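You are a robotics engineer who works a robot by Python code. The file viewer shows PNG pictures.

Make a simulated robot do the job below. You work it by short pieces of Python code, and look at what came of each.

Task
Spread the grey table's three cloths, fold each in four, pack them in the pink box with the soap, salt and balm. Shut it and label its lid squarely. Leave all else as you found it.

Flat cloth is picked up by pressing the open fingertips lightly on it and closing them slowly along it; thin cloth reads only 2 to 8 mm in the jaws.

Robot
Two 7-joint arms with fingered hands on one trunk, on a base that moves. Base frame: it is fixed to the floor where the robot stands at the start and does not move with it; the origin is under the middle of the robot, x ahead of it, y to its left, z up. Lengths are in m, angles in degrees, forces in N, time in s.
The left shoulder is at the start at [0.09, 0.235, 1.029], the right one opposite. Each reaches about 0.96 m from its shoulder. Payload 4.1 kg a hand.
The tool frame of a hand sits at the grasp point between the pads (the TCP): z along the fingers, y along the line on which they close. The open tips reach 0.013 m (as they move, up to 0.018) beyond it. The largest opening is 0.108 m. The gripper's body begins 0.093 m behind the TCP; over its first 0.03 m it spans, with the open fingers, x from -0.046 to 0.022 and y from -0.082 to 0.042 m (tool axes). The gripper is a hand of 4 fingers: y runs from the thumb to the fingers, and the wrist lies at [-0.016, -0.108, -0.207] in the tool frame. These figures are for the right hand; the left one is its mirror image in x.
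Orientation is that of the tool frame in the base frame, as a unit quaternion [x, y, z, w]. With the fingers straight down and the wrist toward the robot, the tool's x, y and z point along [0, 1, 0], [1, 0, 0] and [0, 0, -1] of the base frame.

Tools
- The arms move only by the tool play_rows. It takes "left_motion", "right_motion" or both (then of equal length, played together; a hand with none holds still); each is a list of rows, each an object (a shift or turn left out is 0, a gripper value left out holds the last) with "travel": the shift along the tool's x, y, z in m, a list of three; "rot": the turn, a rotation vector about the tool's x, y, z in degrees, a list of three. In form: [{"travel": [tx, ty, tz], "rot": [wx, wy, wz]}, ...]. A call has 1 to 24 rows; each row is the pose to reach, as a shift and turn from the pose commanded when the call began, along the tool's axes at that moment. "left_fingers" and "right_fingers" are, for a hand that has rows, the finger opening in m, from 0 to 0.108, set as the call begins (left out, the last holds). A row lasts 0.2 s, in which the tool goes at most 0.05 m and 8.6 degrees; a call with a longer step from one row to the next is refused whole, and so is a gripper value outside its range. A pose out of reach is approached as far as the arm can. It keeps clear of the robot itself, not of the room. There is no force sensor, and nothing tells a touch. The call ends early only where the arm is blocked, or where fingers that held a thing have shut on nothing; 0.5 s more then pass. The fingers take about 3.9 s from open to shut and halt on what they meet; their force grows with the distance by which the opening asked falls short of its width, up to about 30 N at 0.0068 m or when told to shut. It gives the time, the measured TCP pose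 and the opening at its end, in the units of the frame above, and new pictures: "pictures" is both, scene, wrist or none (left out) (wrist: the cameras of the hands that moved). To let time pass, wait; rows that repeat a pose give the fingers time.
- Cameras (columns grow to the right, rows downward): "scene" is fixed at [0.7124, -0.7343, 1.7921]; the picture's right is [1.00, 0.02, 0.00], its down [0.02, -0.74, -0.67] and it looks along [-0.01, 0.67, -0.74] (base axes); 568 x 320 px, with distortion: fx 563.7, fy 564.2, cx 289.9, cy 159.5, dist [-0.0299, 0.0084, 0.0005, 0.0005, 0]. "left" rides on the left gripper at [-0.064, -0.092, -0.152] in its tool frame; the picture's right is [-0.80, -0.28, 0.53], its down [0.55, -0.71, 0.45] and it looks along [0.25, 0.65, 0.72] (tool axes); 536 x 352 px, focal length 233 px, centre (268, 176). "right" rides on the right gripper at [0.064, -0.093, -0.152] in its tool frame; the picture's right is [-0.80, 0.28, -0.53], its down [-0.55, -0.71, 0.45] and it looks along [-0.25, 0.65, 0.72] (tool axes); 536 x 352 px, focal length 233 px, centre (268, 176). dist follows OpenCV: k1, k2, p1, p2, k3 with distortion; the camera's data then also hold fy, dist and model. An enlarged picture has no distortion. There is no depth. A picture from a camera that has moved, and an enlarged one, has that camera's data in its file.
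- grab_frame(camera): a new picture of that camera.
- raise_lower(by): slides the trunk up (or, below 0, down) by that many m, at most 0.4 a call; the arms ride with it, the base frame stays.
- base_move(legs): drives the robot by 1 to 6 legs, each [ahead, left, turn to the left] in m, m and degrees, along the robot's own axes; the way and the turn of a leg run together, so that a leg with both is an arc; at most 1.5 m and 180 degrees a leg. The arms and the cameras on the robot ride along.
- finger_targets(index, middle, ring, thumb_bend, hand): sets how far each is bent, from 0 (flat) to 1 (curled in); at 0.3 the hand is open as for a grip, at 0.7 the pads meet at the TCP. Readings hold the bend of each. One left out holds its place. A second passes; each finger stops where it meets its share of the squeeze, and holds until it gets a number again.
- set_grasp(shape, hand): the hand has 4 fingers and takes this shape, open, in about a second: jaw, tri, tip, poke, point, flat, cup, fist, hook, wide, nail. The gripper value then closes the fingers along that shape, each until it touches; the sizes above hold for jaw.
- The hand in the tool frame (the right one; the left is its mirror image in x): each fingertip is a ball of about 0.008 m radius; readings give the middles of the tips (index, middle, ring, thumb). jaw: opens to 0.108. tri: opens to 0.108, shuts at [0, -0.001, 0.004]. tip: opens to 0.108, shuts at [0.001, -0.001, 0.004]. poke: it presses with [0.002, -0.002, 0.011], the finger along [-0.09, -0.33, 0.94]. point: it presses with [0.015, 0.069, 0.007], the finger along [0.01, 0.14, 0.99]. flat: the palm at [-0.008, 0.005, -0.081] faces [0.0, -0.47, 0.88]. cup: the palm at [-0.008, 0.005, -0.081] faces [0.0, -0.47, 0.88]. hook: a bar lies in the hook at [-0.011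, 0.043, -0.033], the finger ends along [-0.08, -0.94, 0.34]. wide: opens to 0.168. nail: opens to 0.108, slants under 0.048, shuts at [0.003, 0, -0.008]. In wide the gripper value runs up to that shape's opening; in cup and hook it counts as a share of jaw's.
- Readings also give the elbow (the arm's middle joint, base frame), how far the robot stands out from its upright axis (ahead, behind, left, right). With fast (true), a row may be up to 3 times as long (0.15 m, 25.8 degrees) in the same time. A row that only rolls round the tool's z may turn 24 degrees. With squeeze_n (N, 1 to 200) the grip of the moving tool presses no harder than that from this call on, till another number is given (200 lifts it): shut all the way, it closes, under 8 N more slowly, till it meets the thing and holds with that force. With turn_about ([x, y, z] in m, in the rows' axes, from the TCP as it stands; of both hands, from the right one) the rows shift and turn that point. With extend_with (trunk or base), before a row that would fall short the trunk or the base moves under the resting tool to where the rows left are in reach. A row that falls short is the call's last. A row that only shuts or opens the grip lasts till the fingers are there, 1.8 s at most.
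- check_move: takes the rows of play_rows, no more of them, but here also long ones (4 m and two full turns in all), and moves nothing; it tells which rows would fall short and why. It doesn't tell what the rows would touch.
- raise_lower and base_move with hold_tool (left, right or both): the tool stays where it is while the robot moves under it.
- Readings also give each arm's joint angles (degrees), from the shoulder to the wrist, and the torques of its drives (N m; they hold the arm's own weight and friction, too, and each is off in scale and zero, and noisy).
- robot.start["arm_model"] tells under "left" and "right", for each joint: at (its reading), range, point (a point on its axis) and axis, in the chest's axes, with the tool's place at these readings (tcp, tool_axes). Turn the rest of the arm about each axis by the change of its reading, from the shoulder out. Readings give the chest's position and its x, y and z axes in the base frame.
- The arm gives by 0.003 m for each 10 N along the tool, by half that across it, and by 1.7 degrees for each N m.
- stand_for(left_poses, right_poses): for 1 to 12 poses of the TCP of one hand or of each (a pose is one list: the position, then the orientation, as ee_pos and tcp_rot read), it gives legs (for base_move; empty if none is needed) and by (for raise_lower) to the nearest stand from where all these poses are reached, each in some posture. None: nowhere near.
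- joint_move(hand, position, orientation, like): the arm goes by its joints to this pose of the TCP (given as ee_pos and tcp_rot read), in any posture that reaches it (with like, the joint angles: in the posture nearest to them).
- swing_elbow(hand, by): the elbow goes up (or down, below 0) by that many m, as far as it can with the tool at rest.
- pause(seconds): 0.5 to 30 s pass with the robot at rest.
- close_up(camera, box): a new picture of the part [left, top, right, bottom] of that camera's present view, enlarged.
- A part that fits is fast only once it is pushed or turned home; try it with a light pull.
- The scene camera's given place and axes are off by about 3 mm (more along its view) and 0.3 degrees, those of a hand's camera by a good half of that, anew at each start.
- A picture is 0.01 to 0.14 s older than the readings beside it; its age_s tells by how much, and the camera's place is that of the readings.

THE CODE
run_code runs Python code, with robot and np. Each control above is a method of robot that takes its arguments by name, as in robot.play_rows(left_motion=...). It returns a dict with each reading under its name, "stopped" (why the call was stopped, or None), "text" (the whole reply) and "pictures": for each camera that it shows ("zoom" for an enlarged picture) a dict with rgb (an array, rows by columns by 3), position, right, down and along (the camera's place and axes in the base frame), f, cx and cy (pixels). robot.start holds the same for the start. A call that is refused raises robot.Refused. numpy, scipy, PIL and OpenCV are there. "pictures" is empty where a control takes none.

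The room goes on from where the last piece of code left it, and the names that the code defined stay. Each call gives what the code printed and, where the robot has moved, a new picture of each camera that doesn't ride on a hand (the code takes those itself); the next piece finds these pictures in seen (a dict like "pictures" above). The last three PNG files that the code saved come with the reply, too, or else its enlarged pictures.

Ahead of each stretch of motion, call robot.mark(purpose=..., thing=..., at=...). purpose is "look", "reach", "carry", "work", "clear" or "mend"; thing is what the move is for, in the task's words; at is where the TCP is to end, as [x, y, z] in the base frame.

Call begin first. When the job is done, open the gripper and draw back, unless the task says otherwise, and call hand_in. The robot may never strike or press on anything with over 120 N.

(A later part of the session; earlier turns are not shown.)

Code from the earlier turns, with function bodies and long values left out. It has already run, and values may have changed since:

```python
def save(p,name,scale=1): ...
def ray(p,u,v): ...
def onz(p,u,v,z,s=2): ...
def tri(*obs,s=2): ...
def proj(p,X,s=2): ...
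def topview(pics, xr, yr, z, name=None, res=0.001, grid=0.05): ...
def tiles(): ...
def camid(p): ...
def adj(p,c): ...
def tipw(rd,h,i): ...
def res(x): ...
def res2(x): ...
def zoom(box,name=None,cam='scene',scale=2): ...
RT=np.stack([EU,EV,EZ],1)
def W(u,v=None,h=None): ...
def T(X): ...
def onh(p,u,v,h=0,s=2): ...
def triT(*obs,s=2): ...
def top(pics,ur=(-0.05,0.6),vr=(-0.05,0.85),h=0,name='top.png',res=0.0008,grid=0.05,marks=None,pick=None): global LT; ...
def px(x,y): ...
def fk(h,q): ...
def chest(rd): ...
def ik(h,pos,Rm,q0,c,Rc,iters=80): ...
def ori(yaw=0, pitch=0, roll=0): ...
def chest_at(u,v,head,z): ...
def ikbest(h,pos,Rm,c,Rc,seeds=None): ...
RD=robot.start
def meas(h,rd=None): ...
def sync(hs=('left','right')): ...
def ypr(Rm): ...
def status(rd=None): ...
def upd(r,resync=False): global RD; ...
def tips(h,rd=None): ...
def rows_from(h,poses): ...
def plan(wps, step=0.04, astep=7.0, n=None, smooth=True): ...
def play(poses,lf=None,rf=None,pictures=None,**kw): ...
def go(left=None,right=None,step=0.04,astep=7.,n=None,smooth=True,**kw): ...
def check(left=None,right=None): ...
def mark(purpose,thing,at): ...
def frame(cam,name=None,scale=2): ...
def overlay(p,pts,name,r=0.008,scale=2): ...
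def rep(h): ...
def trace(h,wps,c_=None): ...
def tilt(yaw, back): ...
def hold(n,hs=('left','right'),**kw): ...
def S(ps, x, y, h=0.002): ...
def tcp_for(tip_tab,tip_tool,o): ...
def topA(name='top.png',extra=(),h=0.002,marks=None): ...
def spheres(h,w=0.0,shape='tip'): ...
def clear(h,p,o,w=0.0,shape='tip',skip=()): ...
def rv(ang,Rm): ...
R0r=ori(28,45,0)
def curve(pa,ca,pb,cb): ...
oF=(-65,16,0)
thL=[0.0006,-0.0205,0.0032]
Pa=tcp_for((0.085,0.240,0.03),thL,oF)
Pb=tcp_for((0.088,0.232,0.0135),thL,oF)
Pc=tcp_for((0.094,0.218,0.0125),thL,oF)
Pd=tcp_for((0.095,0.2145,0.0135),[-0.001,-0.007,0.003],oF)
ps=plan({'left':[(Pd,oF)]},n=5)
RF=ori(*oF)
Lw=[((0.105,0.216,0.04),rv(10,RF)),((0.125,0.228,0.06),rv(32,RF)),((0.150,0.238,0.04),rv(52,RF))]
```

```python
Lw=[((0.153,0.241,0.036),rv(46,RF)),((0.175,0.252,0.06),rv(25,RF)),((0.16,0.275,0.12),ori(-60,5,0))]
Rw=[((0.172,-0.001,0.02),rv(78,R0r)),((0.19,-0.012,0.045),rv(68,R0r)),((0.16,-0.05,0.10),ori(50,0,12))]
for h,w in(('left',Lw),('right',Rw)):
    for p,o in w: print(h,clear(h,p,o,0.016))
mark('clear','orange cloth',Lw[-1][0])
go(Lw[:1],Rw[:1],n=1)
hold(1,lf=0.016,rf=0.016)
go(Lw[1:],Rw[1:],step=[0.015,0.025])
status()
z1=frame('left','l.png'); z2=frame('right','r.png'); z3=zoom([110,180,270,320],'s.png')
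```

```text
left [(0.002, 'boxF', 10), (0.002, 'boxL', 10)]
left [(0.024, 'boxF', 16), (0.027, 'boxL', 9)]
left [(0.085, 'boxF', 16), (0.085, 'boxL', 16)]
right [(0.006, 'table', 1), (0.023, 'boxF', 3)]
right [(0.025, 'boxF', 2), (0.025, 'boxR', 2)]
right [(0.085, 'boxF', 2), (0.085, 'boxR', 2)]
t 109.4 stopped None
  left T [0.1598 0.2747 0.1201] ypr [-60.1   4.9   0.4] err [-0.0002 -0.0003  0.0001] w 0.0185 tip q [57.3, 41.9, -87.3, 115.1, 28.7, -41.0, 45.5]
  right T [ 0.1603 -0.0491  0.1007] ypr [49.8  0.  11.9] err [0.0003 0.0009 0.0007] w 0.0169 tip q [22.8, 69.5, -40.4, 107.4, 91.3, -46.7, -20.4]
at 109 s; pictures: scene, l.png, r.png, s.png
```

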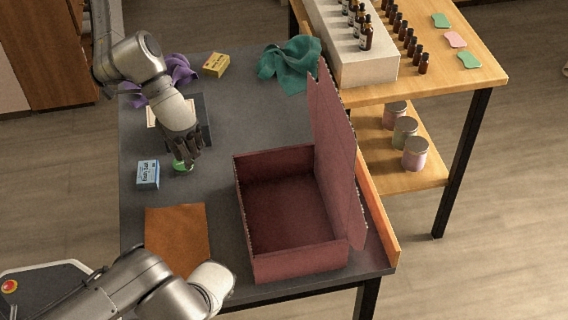

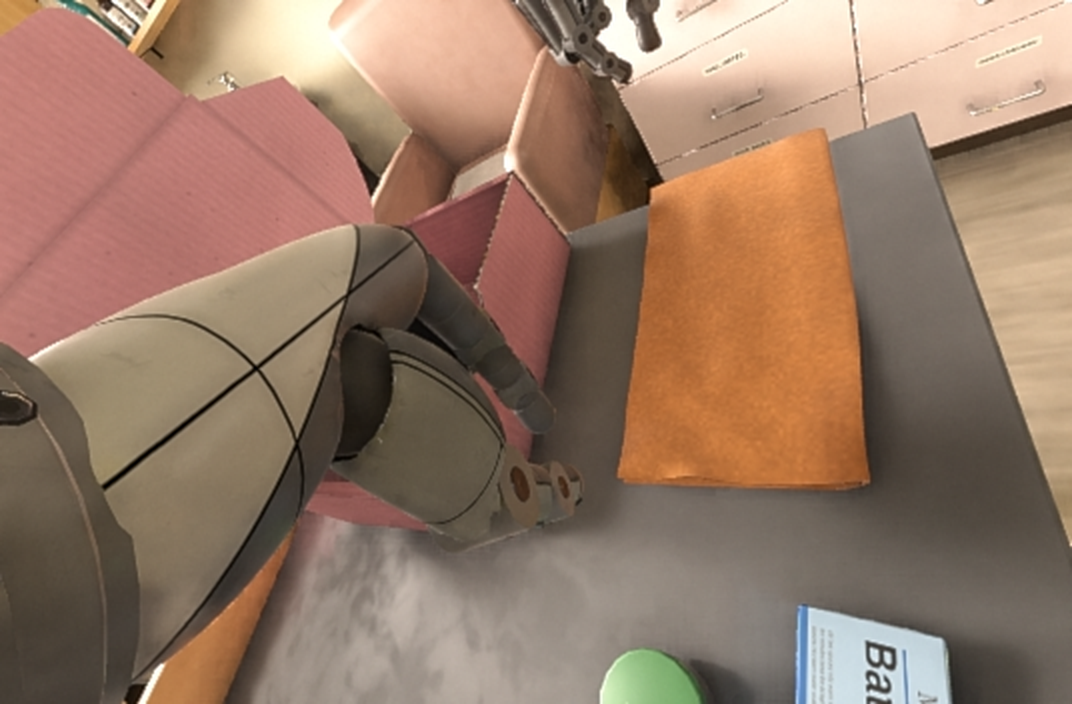

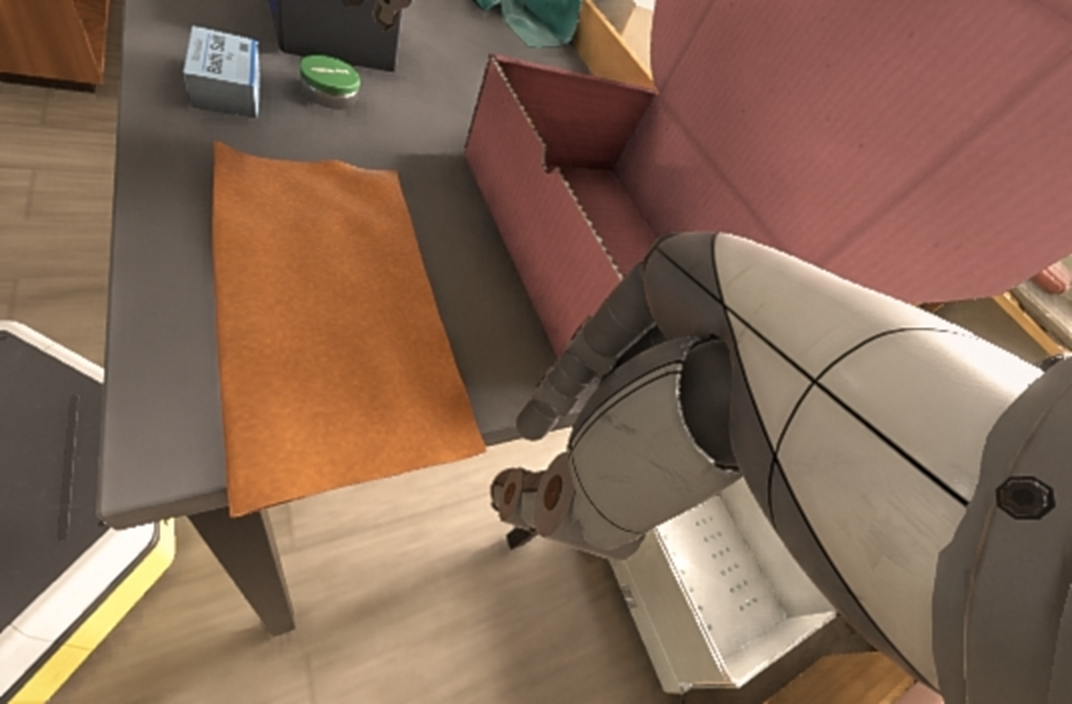

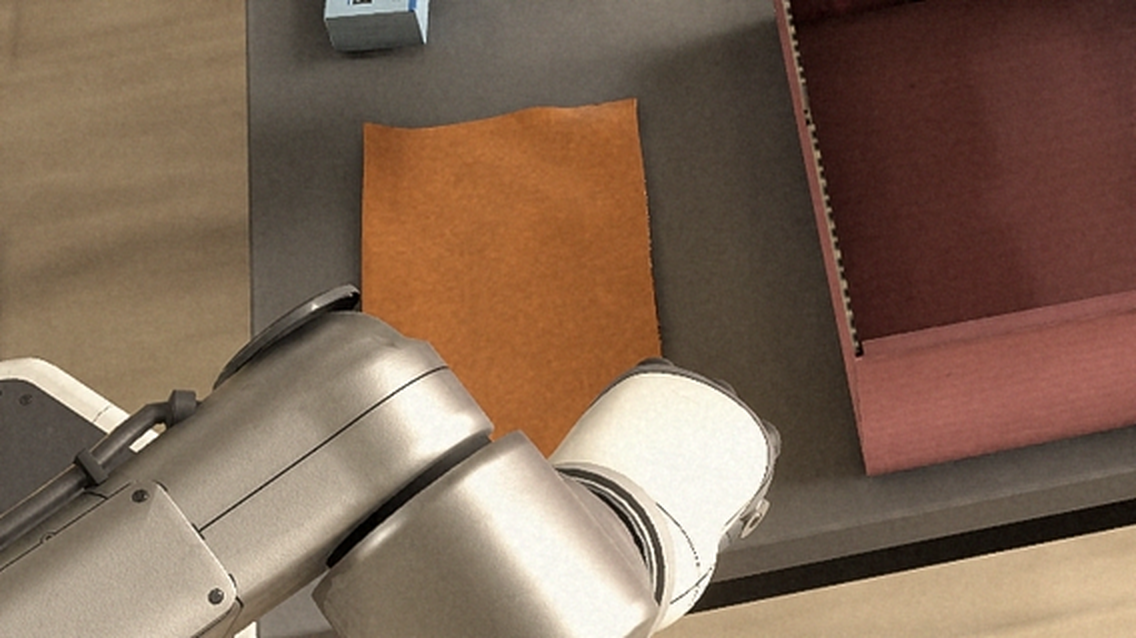

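```python
a1=zoom([300,50,470,140],'a.png',cam='left'); a2=zoom([95,190,265,280],'b.png',cam='right')
print('RN',triT((z1,822,130),(z2,232,517)),'RF',triT((z1,651,188),(z2,486,451)))
print('LN',triT((z1,870,484),(z2,215,142),(z3,364,123)),'LF',triT((z1,617,477),(z2,397,171),(z3,637,99)))
print('table corner',onh(z2,103,515,0),onh(z1,914,114,0), onh(z2,560,428,0))
_=top([z1],(-0.02,0.26),(-0.06,0.30),h=0.003,res=0.0004,grid=0.02)
```

```text
RN (array([ 0.0524, -0.0163, -0.    ]), [0.0016, 0.0016]) RF (array([ 0.1839, -0.015 ,  0.0042]), [0.0018, 0.0018])
LN (array([0.0584, 0.2537, 0.0126]), [0.0004, 0.0015, 0.0017]) LF (array([0.188 , 0.2481, 0.0033]), [0.0006, 0.001, 0.0009])
table corner [ 0.0036 -0.0016  0.    ] [0.0031 0.0014 0.    ] [ 0.2401 -0.0103  0.    ]
at 109 s; pictures: a.png, b.png, top.png
```

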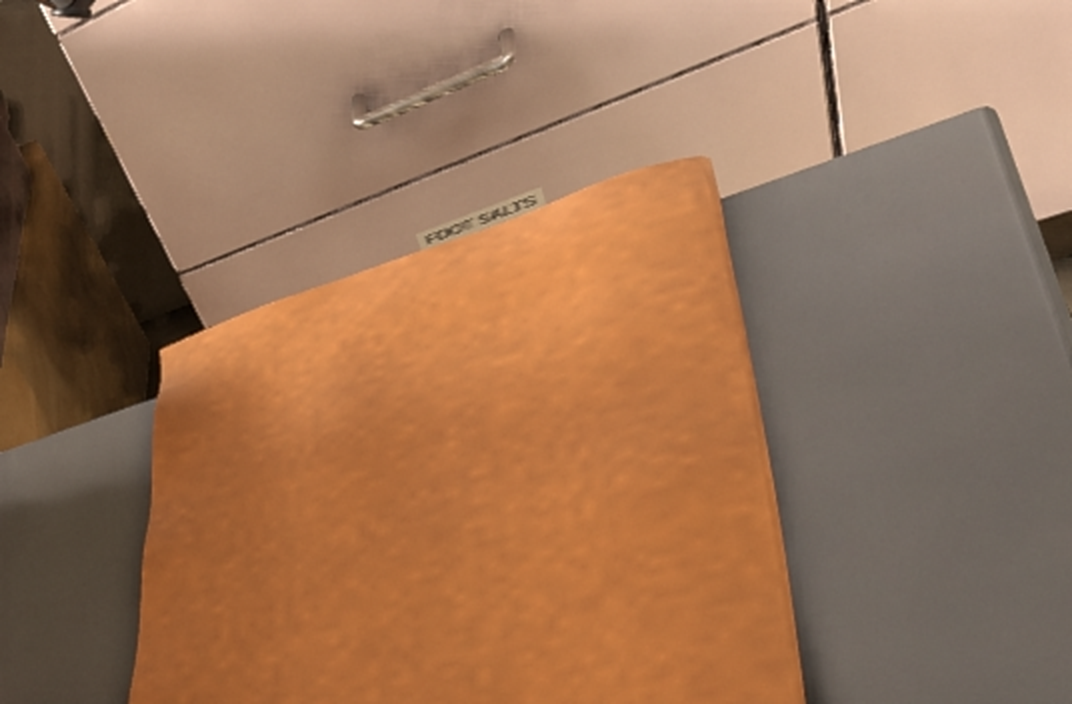

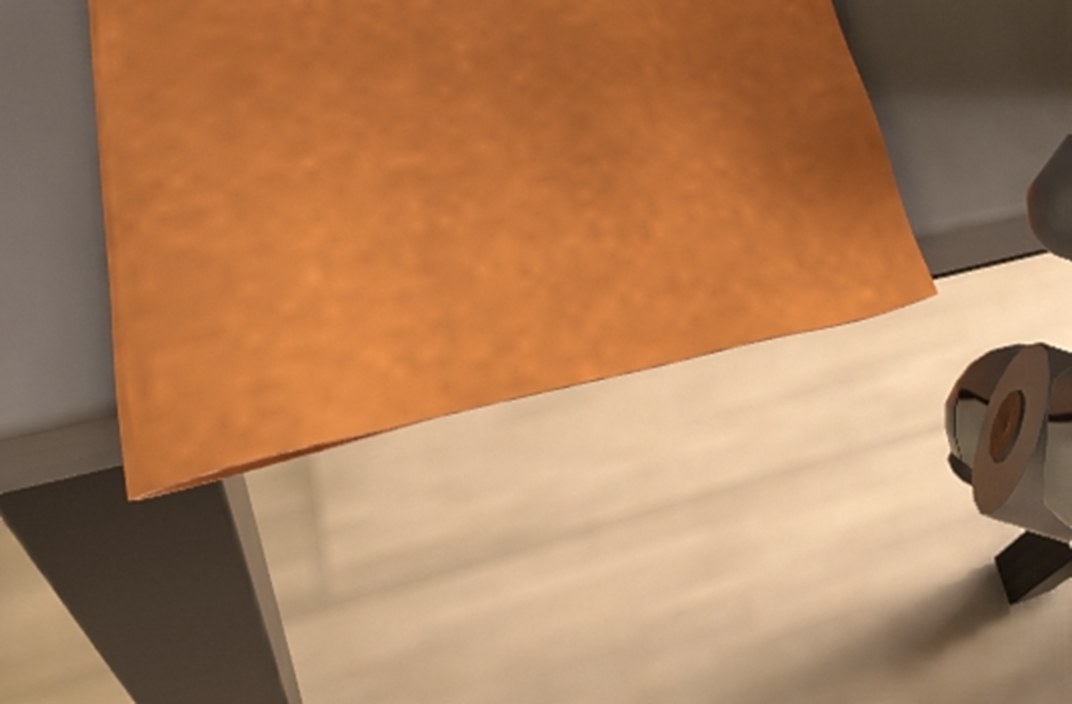

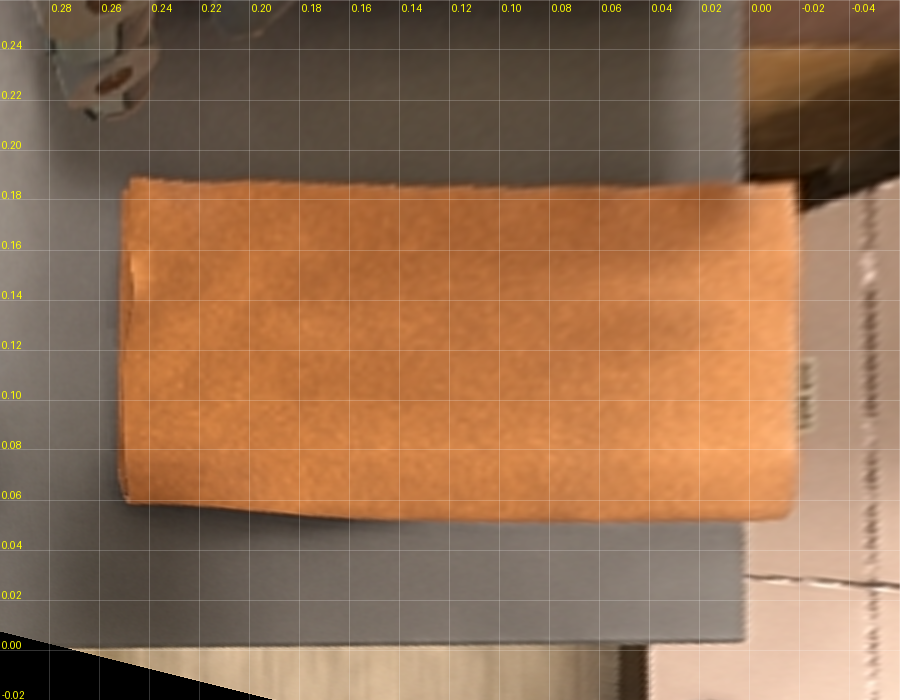

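```python
sync()
upd(robot.set_grasp(shape='jaw',hand='right'))
oE2=(90,52,0)
thJ=[-0.002,-0.0235,0.003]; thJs=[0.001,-0.007,0.003]
UE=0.122
P0=tcp_for((UE,-0.05,0.0),thJ,oE2); P0b=tcp_for((UE,-0.032,-0.017),thJ,oE2); P1=tcp_for((UE,-0.0105,-0.0205),thJ,oE2); P2=tcp_for((UE,-0.0102,-0.003),thJs,oE2)
print(P0,P1,P2, 'index',P1+RT.T@ori(*oE2)@[0,0.0235,0.004])
Rw=[((0.135,-0.06,0.07),(80,35,0)),(P0+[0,0,0.02],oE2)]
Lw=[((0.19,0.40,0.18),(-68,0,0)),((0.22,0.48,0.19),(-75,0,0))]
trace('right',Rw+[(P1,oE2)]); check(Lw,Rw)
for p,o in Rw: print(clear('right',p,o,0.06,'jaw'))
mark('reach','orange cloth',P1)
go(Lw,Rw,step=0.03,astep=5,rf=0.032)
go(right=[(P0b,oE2),(P1,oE2)],step=[0.014,0.008])
status(); rep('right'); print(RD['right_fingertips'])
z2=zoom([130,100,350,300],'r.png',cam='right'); z1=frame('left','l.png')
```

```text
[ 0.12   -0.0379  0.0204] [ 0.12    0.0016 -0.0001] [ 0.123  -0.0083  0.0044] index [0.12   0.0192 0.0159]
   right [ 0.135 -0.06   0.07 ] err 0.000 marg 32 [  9.  45.  -2.  80. 116. -83. -87.] elbow [-0.21 -0.21  0.26]
   right [ 0.12   -0.0379  0.0404] err 0.000 marg 10 [  20.   37.   -3.   51.  124. -104. -105.] elbow [-0.15 -0.17  0.25]
   right [ 0.12    0.0016 -0.0001] err 0.000 marg 12 [  21.   32.   -4.   46.  119. -103. -110.] elbow [-0.13 -0.14  0.24]
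every row is in reach
left fingertips at the last pose, as now bent (base frame): [[0.481, 0.25, 0.985], [0.48, 0.273, 1.04], [0.494, 0.285, 1.049], [0.466, 0.279, 0.986]]
right fingertips at the last pose, as now bent (base frame): [[0.481, -0.225, 0.887], [0.499, -0.223, 0.883], [0.517, -0.221, 0.884], [0.514, -0.296, 0.792]]
[(0.084, 'table', 15), (0.1, 'boxF', 16)]
[(0.06, 'table', 15), (0.11, 'boxF', 16)]
t 115.3 stopped None
  left T [0.2202 0.4814 0.1888] ypr [-74.9   0.2  -0.5] err [ 0.0002  0.0014 -0.0012] w 0.0185 tip q [81.7, 64.9, -100.4, 110.8, 105.7, -26.0, -27.5]
  right T [ 0.1196  0.0016 -0.0001] ypr [90.1 51.8 -0. ] err [-0.0004  0.      0.    ] w 0.0325 jaw q [22.5, 37.3, -18.3, 45.9, 131.5, -98.0, -113.4]
right t 115.3 w 0.0325 TCP [ 0.1196  0.0016 -0.0001] err [-0.0004  0.      0.    ] ypr [90.1 51.8 -0. ] 
   tool tips [0.0077, 0.0243, 0.0039] [-0.002, -0.0244, 0.0027] tab [0.1119 0.0197 0.0166] [ 0.1216 -0.0113 -0.021 ]
[[0.0077, 0.0243, 0.0039], [-0.0097, 0.0241, 0.0044], [-0.027, 0.0237, 0.0001], [-0.002, -0.0244, 0.0027]]
at 115 s; pictures: scene, r.png, l.png
```

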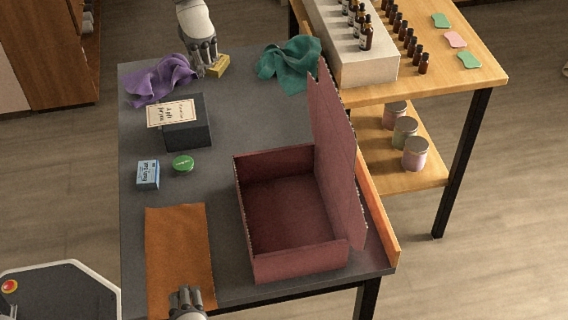

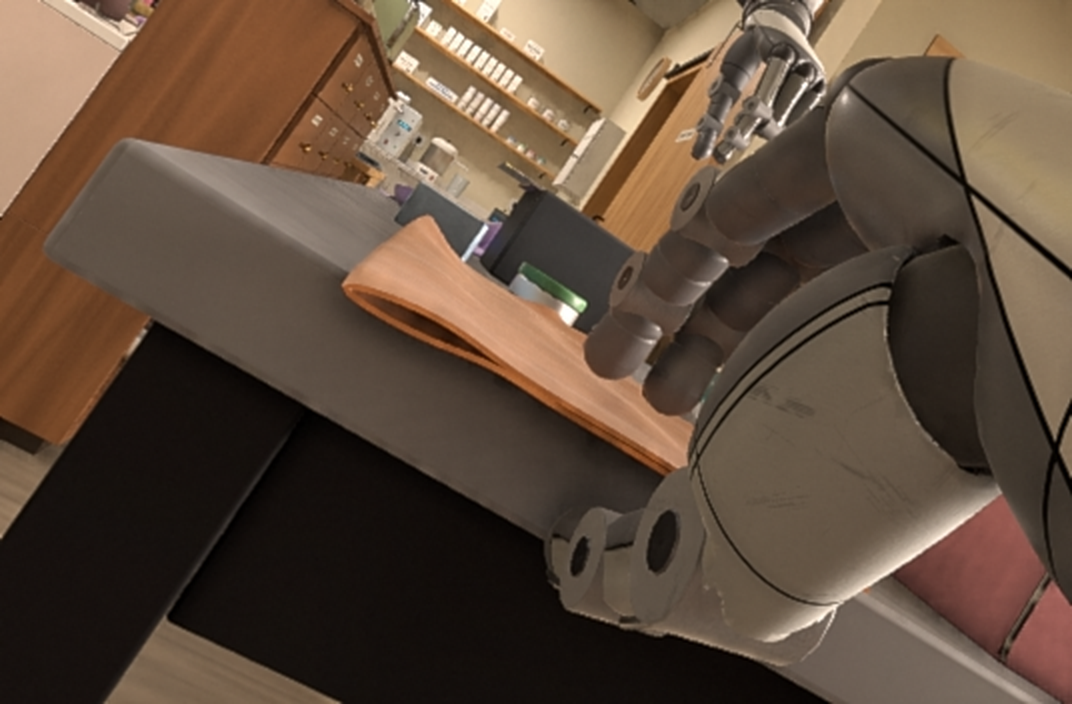

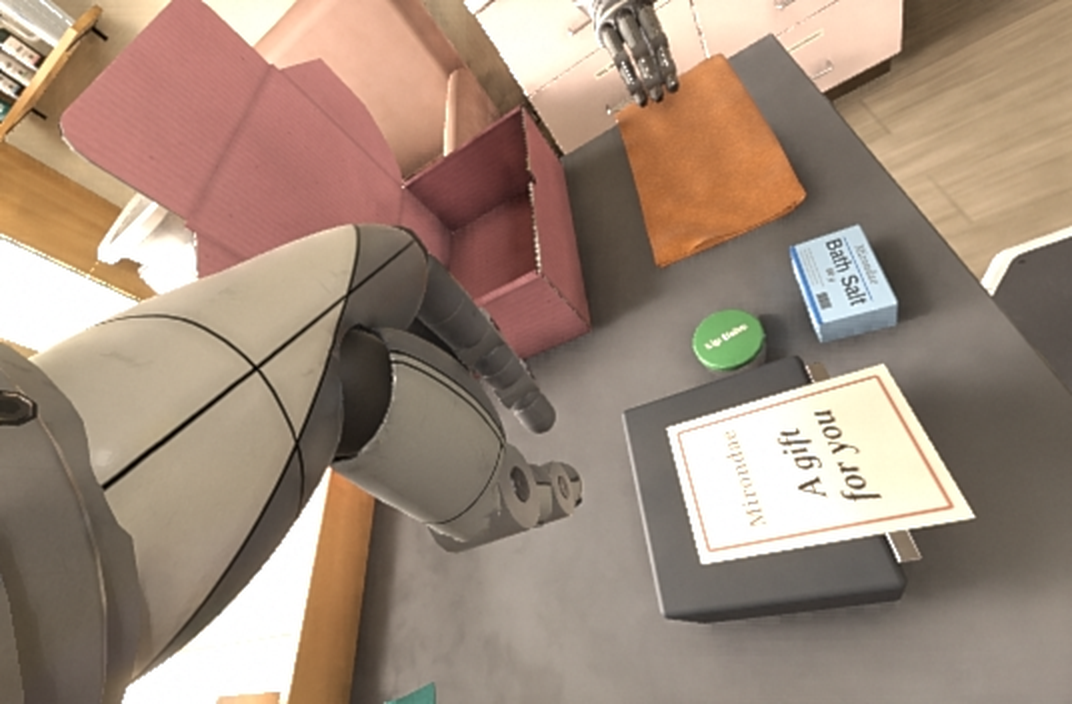

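```python
ll4=zoom([300,165,500,320],None,cam='left')
P2=tcp_for((UE,-0.0098,-0.0028),thJs,oE2); P2[0]=0.121
ps=plan({'right':[(P2,oE2)]},n=3); ps['right']+= [ps['right'][-1]]*3
play(ps,rf=0.0,squeeze_n=15)
rep('right'); print(RD['right_fingertips'])
mark('work','orange cloth',(0.121,0.0,0.04))
go(right=[((0.121,-0.003,0.04),(90,40,0))],step=0.012)
rep('right'); print(RD['right_fingertips'])
z2=zoom([130,100,350,300],'r.png',cam='right'); z1=zoom([260,0,440,150],'l.png',cam='left')
```

```text
right t 116.9 w 0.0 TCP [ 0.1212 -0.0077  0.0063] err [0.0002 0.0001 0.0017] ypr [90.2 51.9 -0.2] 
   tool tips [0.0088, 0.0095, 0.0046] [0.0001, -0.0117, 0.0046] tab [0.1124 0.0018 0.0109] [ 0.1211 -0.0113 -0.0057]
[[0.0088, 0.0095, 0.0046], [-0.0094, 0.0086, 0.006], [-0.0278, 0.0042, 0.0023], [0.0001, -0.0117, 0.0046]]
right t 118.8 w 0.0 TCP [ 0.1206 -0.0032  0.0397] err [-0.0004 -0.0002 -0.0003] ypr [89.9 40.  -0. ] 
   tool tips [0.0102, 0.007, 0.0052] [0.0007, -0.0089, 0.0039] tab [0.1104 0.0055 0.0402] [ 0.1199 -0.0076  0.031 ]
[[0.0102, 0.007, 0.0052], [-0.0106, 0.0072, 0.0052], [-0.0269, -0.0022, -0.001], [0.0007, -0.0089, 0.0039]]
at 119 s; pictures: scene, r.png, l.png
```

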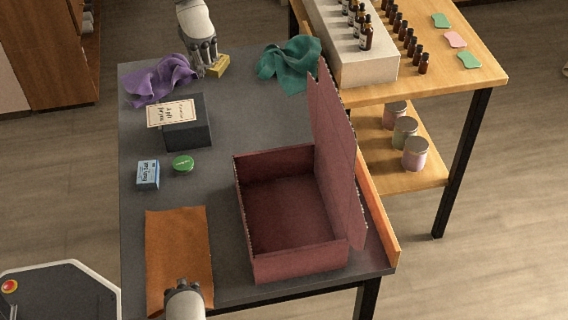

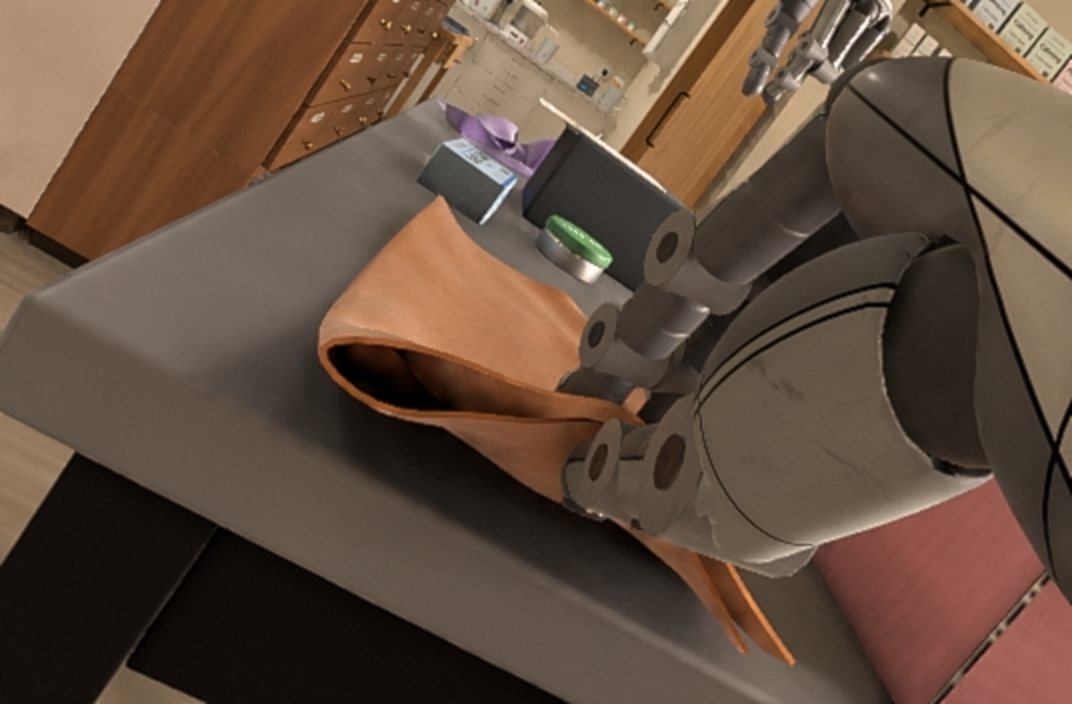

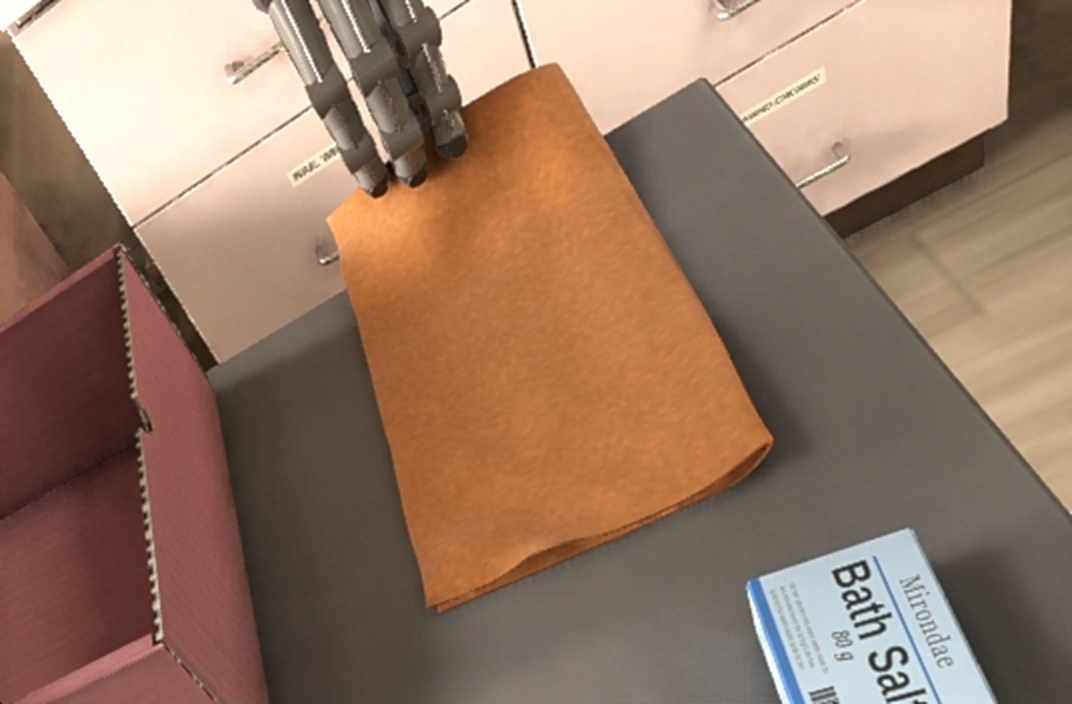

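```python
print(onh(z1,440,612,0.002),onh(z1,427,605,0.004),onh(z1,772,445,0.008))
Rw=[((0.121,0.03,0.085),(90,22,0)),((0.122,0.10,0.108),(90,-2,0)),((0.123,0.17,0.088),(90,-24,0)),((0.123,0.217,0.05),(90,-40,0))]
trace('right',Rw)
print([clear('right',p,o,0,'jaw')[0] for p,o in Rw])
mark('work','orange cloth',Rw[-1][0])
go(right=Rw,step=0.02,astep=6)
status()
z2=frame('right','r.png'); z1=zoom([240,0,440,180],'l.png',cam='left'); z3=zoom([110,150,270,300],'s.png')
```

```text
[0.1851 0.2407 0.002 ] [0.1889 0.2361 0.004 ] [0.0587 0.2375 0.008 ]
   right [0.121 0.03  0.085] err 0.000 marg 44 [ 14.  52. -21. 100. 109. -70. -74.] elbow [-0.19 -0.23  0.29]
   right [0.122 0.1   0.108] err 0.000 marg 25 [ 30.  56. -46. 118.  80. -63. -37.] elbow [-0.12 -0.23  0.34]
   right [0.123 0.17  0.088] err 0.000 marg 27 [ 51.  45. -73. 116.  63. -71. -10.] elbow [-0.01 -0.15  0.37]
   right [0.123 0.217 0.05 ] err 0.000 marg 38 [ 63.  30. -90. 104.  63. -76.   1.] elbow [ 0.05 -0.05  0.39]
[(0.075, 'table', 15), (0.095, 'table', 15), (0.072, 'table', 15), (0.033, 'table', 15)]
t 122.8 stopped None
  left T [0.2202 0.4824 0.1886] ypr [-74.9   0.3  -0.6] err [ 0.0002  0.0024 -0.0014] w 0.0185 tip q [81.6, 64.9, -100.4, 110.9, 105.6, -25.9, -27.4]
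  right T [0.1221 0.2166 0.0493] ypr [ 90.3 -40.1  -0.3] err [-0.0009 -0.0004 -0.0007] w 0.0 jaw q [48.4, 27.1, -73.3, 104.4, 52.3, -91.3, -7.2]
at 123 s; pictures: scene, r.png, l.png, s.png
```

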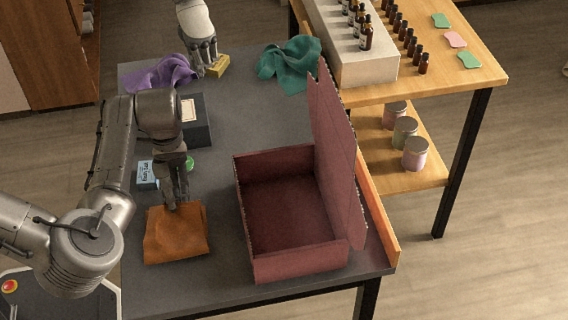

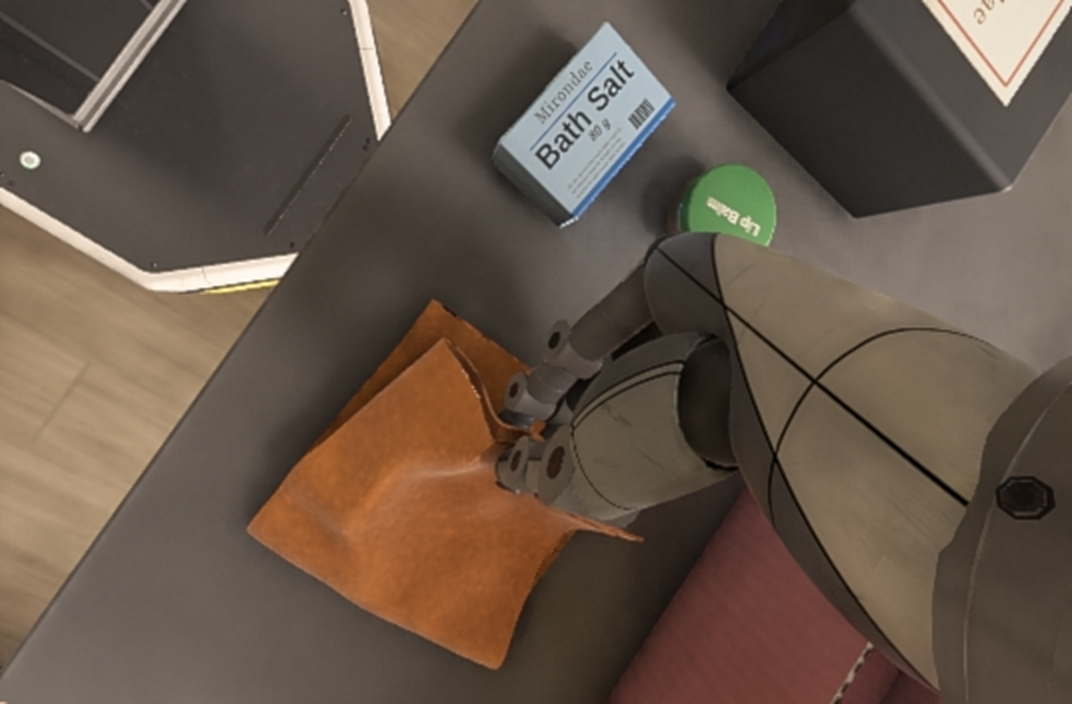

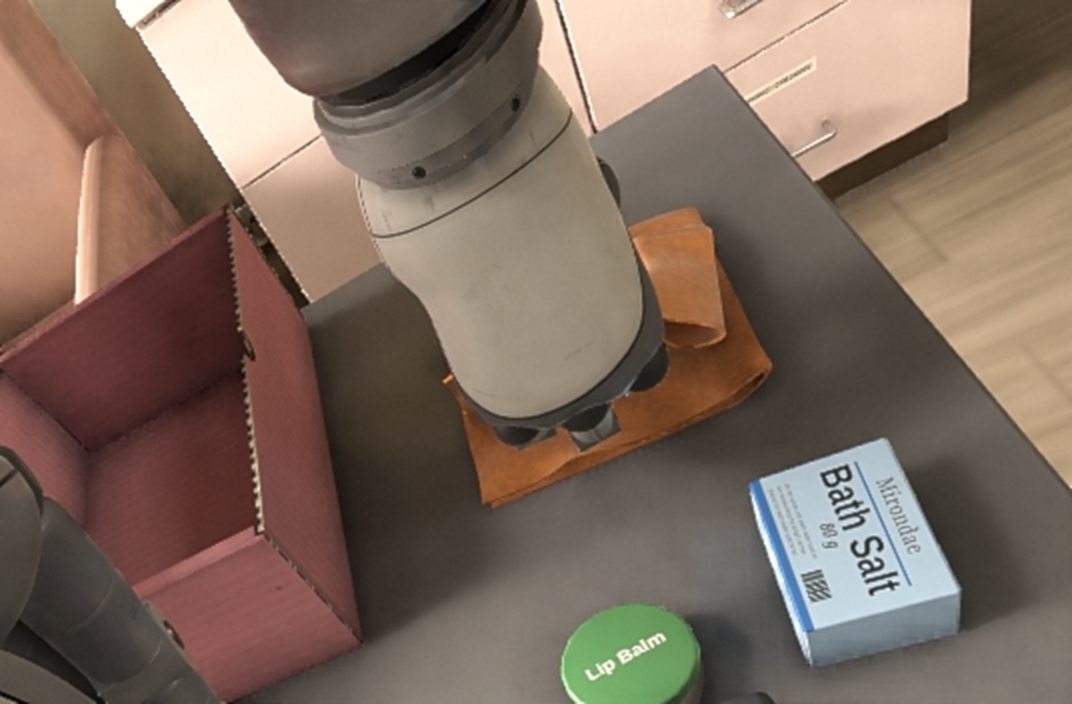

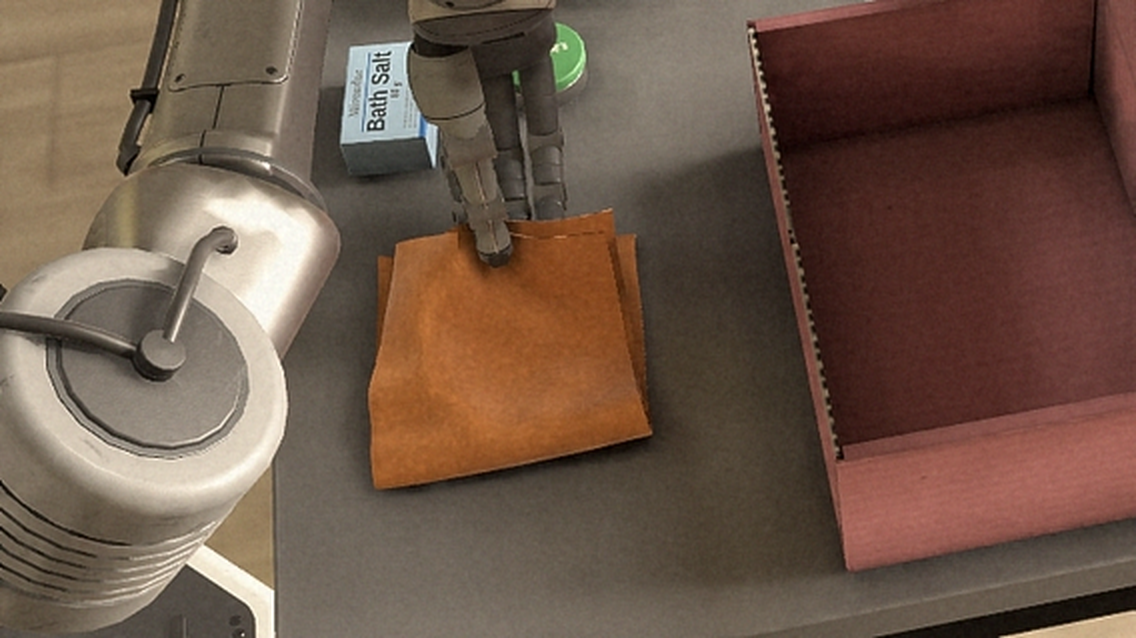

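```python
print('fold',onh(z3,376,488,0.008),onh(z3,651,436,0.008),'left end',onh(z3,635,235,0.003),onh(z3,379,256,0.008))
Rw=[((0.123,0.229,0.024),(90,-44,0))]
print(clear('right',*Rw[0],0.02,'jaw'))
go(right=Rw,step=0.01)
mark('clear','orange cloth',(0.12,0.19,0.10))
hold(1,('right',),rf=0.016)
go(right=[((0.123,0.255,0.042),(90,-42,0)),((0.122,0.245,0.085),(90,-25,0)),((0.12,0.17,0.10),(90,0,0))],step=[0.012,0.02,0.03],rf=0.05)
status()
z2=frame('right','r.png'); z1=zoom([260,40,440,170],'l.png',cam='left'); PS=topA()
```

```text
fold [0.0504 0.1108 0.008 ] [0.1817 0.1114 0.008 ] left end [0.1879 0.2393 0.003 ] [0.0577 0.2505 0.008 ]
[(-0.0, 'table', 15), (0.022, 'salt', 2)]
t 127.5 stopped None
  left T [0.2199 0.4811 0.1891] ypr [-74.9   0.2  -0.5] err [-0.0001  0.0011 -0.0009] w 0.0185 tip q [81.6, 64.9, -100.4, 110.8, 105.7, -26.0, -27.5]
  right T [0.1189 0.1688 0.0997] ypr [90.2 -0.   0. ] err [-0.0011 -0.0012 -0.0003] w 0.0502 jaw q [31.9, 48.5, -49.9, 118.6, 73.1, -62.4, -30.5]
at 128 s; pictures: scene, r.png, l.png, top.png
```

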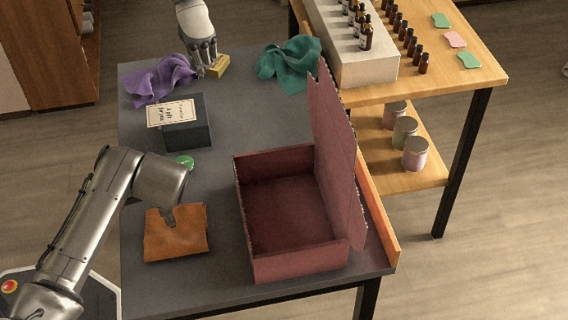

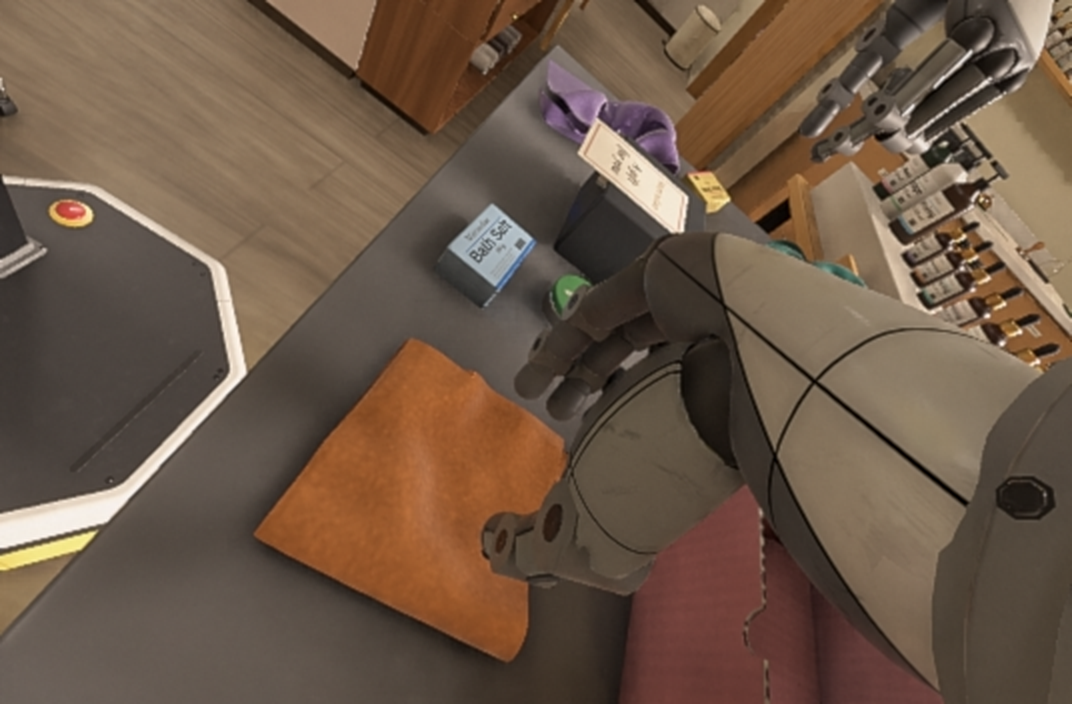

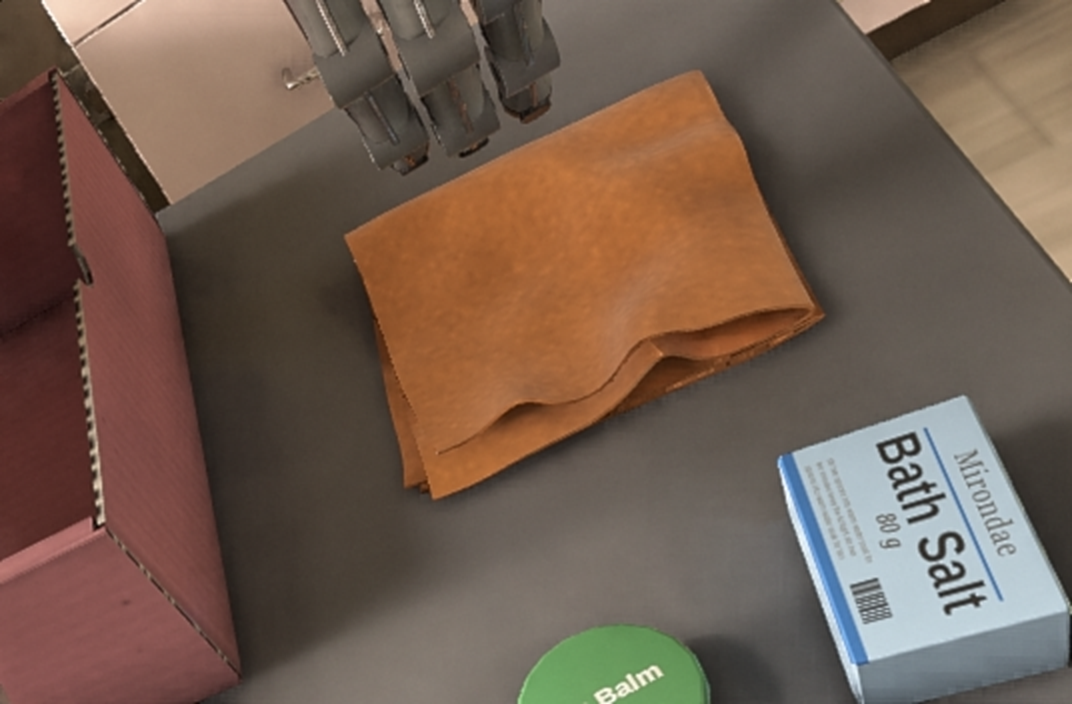

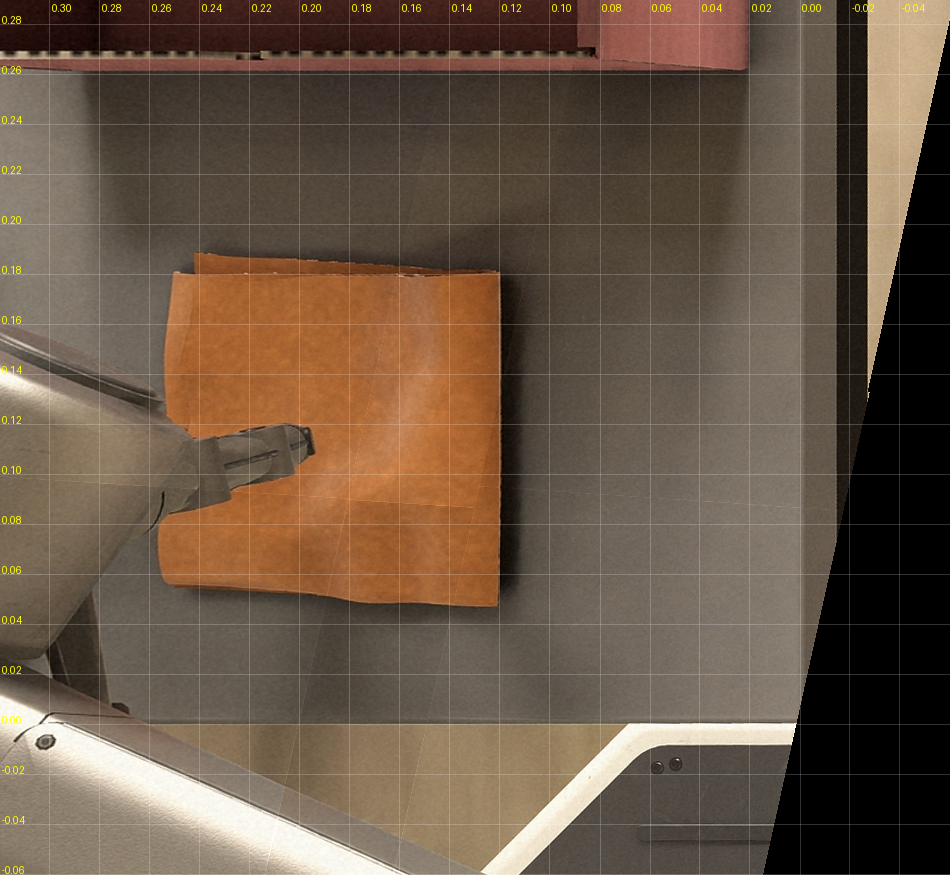

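```python
print('spine',triT((z2,254,534),(z1,700,70)),triT((z2,510,660),(z1,345,236)))
sync()
oS=(90,6,0)
fJ=[0.0,0.0255,0.0042]
Pa=tcp_for((0.116,0.146,0.04),fJ,oS); Pb=tcp_for((0.116,0.146,0.0152),fJ,oS); print(Pb,'thumb',Pb+RT.T@ori(*oS)@[0,-0.0255,0.003])
mark('reach','orange cloth',Pb)
go(right=[(Pa,oS),(Pb,oS)],step=[0.025,0.008],rf=0.035)
rep('right')
z2=zoom([150,130,350,320],'r0.png',cam='right')
Pc=tcp_for((0.116,0.144,0.0148),[0,0.0095,0.0045],(90,10,0)); print(Pc)
ps=plan({'right':[(Pc,(90,10,0))]},n=6); ps['right']+=[ps['right'][-1]]*2
play(ps,rf=0.0,squeeze_n=15)
rep('right')
z2=zoom([150,130,350,320],'r.png',cam='right'); z1=zoom([260,40,440,170],'l.png',cam='left')
```

```text
spine (array([0.0505, 0.1153, 0.0101]), [0.0004, 0.0004]) (array([0.1828, 0.113 , 0.0176]), [0.0016, 0.0016])
[0.116  0.1202 0.0167] thumb [0.116  0.0952 0.0111]
right t 129.3 w 0.0367 TCP [0.1159 0.1205 0.0161] err [-0.0001  0.0003 -0.0006] ypr [89.9  5.7  0. ] 
   tool tips [0.0078, 0.0255, 0.0035] [-0.0016, -0.0264, 0.0027] tab [0.1082 0.1462 0.0151] [0.1175 0.0945 0.0108]
[0.116  0.1339 0.0176]
right t 131.4 w 0.0 TCP [0.1167 0.1337 0.0183] err [ 0.0007 -0.0002  0.0007] ypr [89.8  9.8  0.1] 
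   tool tips [0.0091, 0.0039, 0.0049] [-0.0001, -0.0136, 0.0043] tab [0.1077 0.1384 0.0142] [0.1168 0.121  0.0117]
at 132 s; pictures: scene, r0.png, r.png, l.png
```

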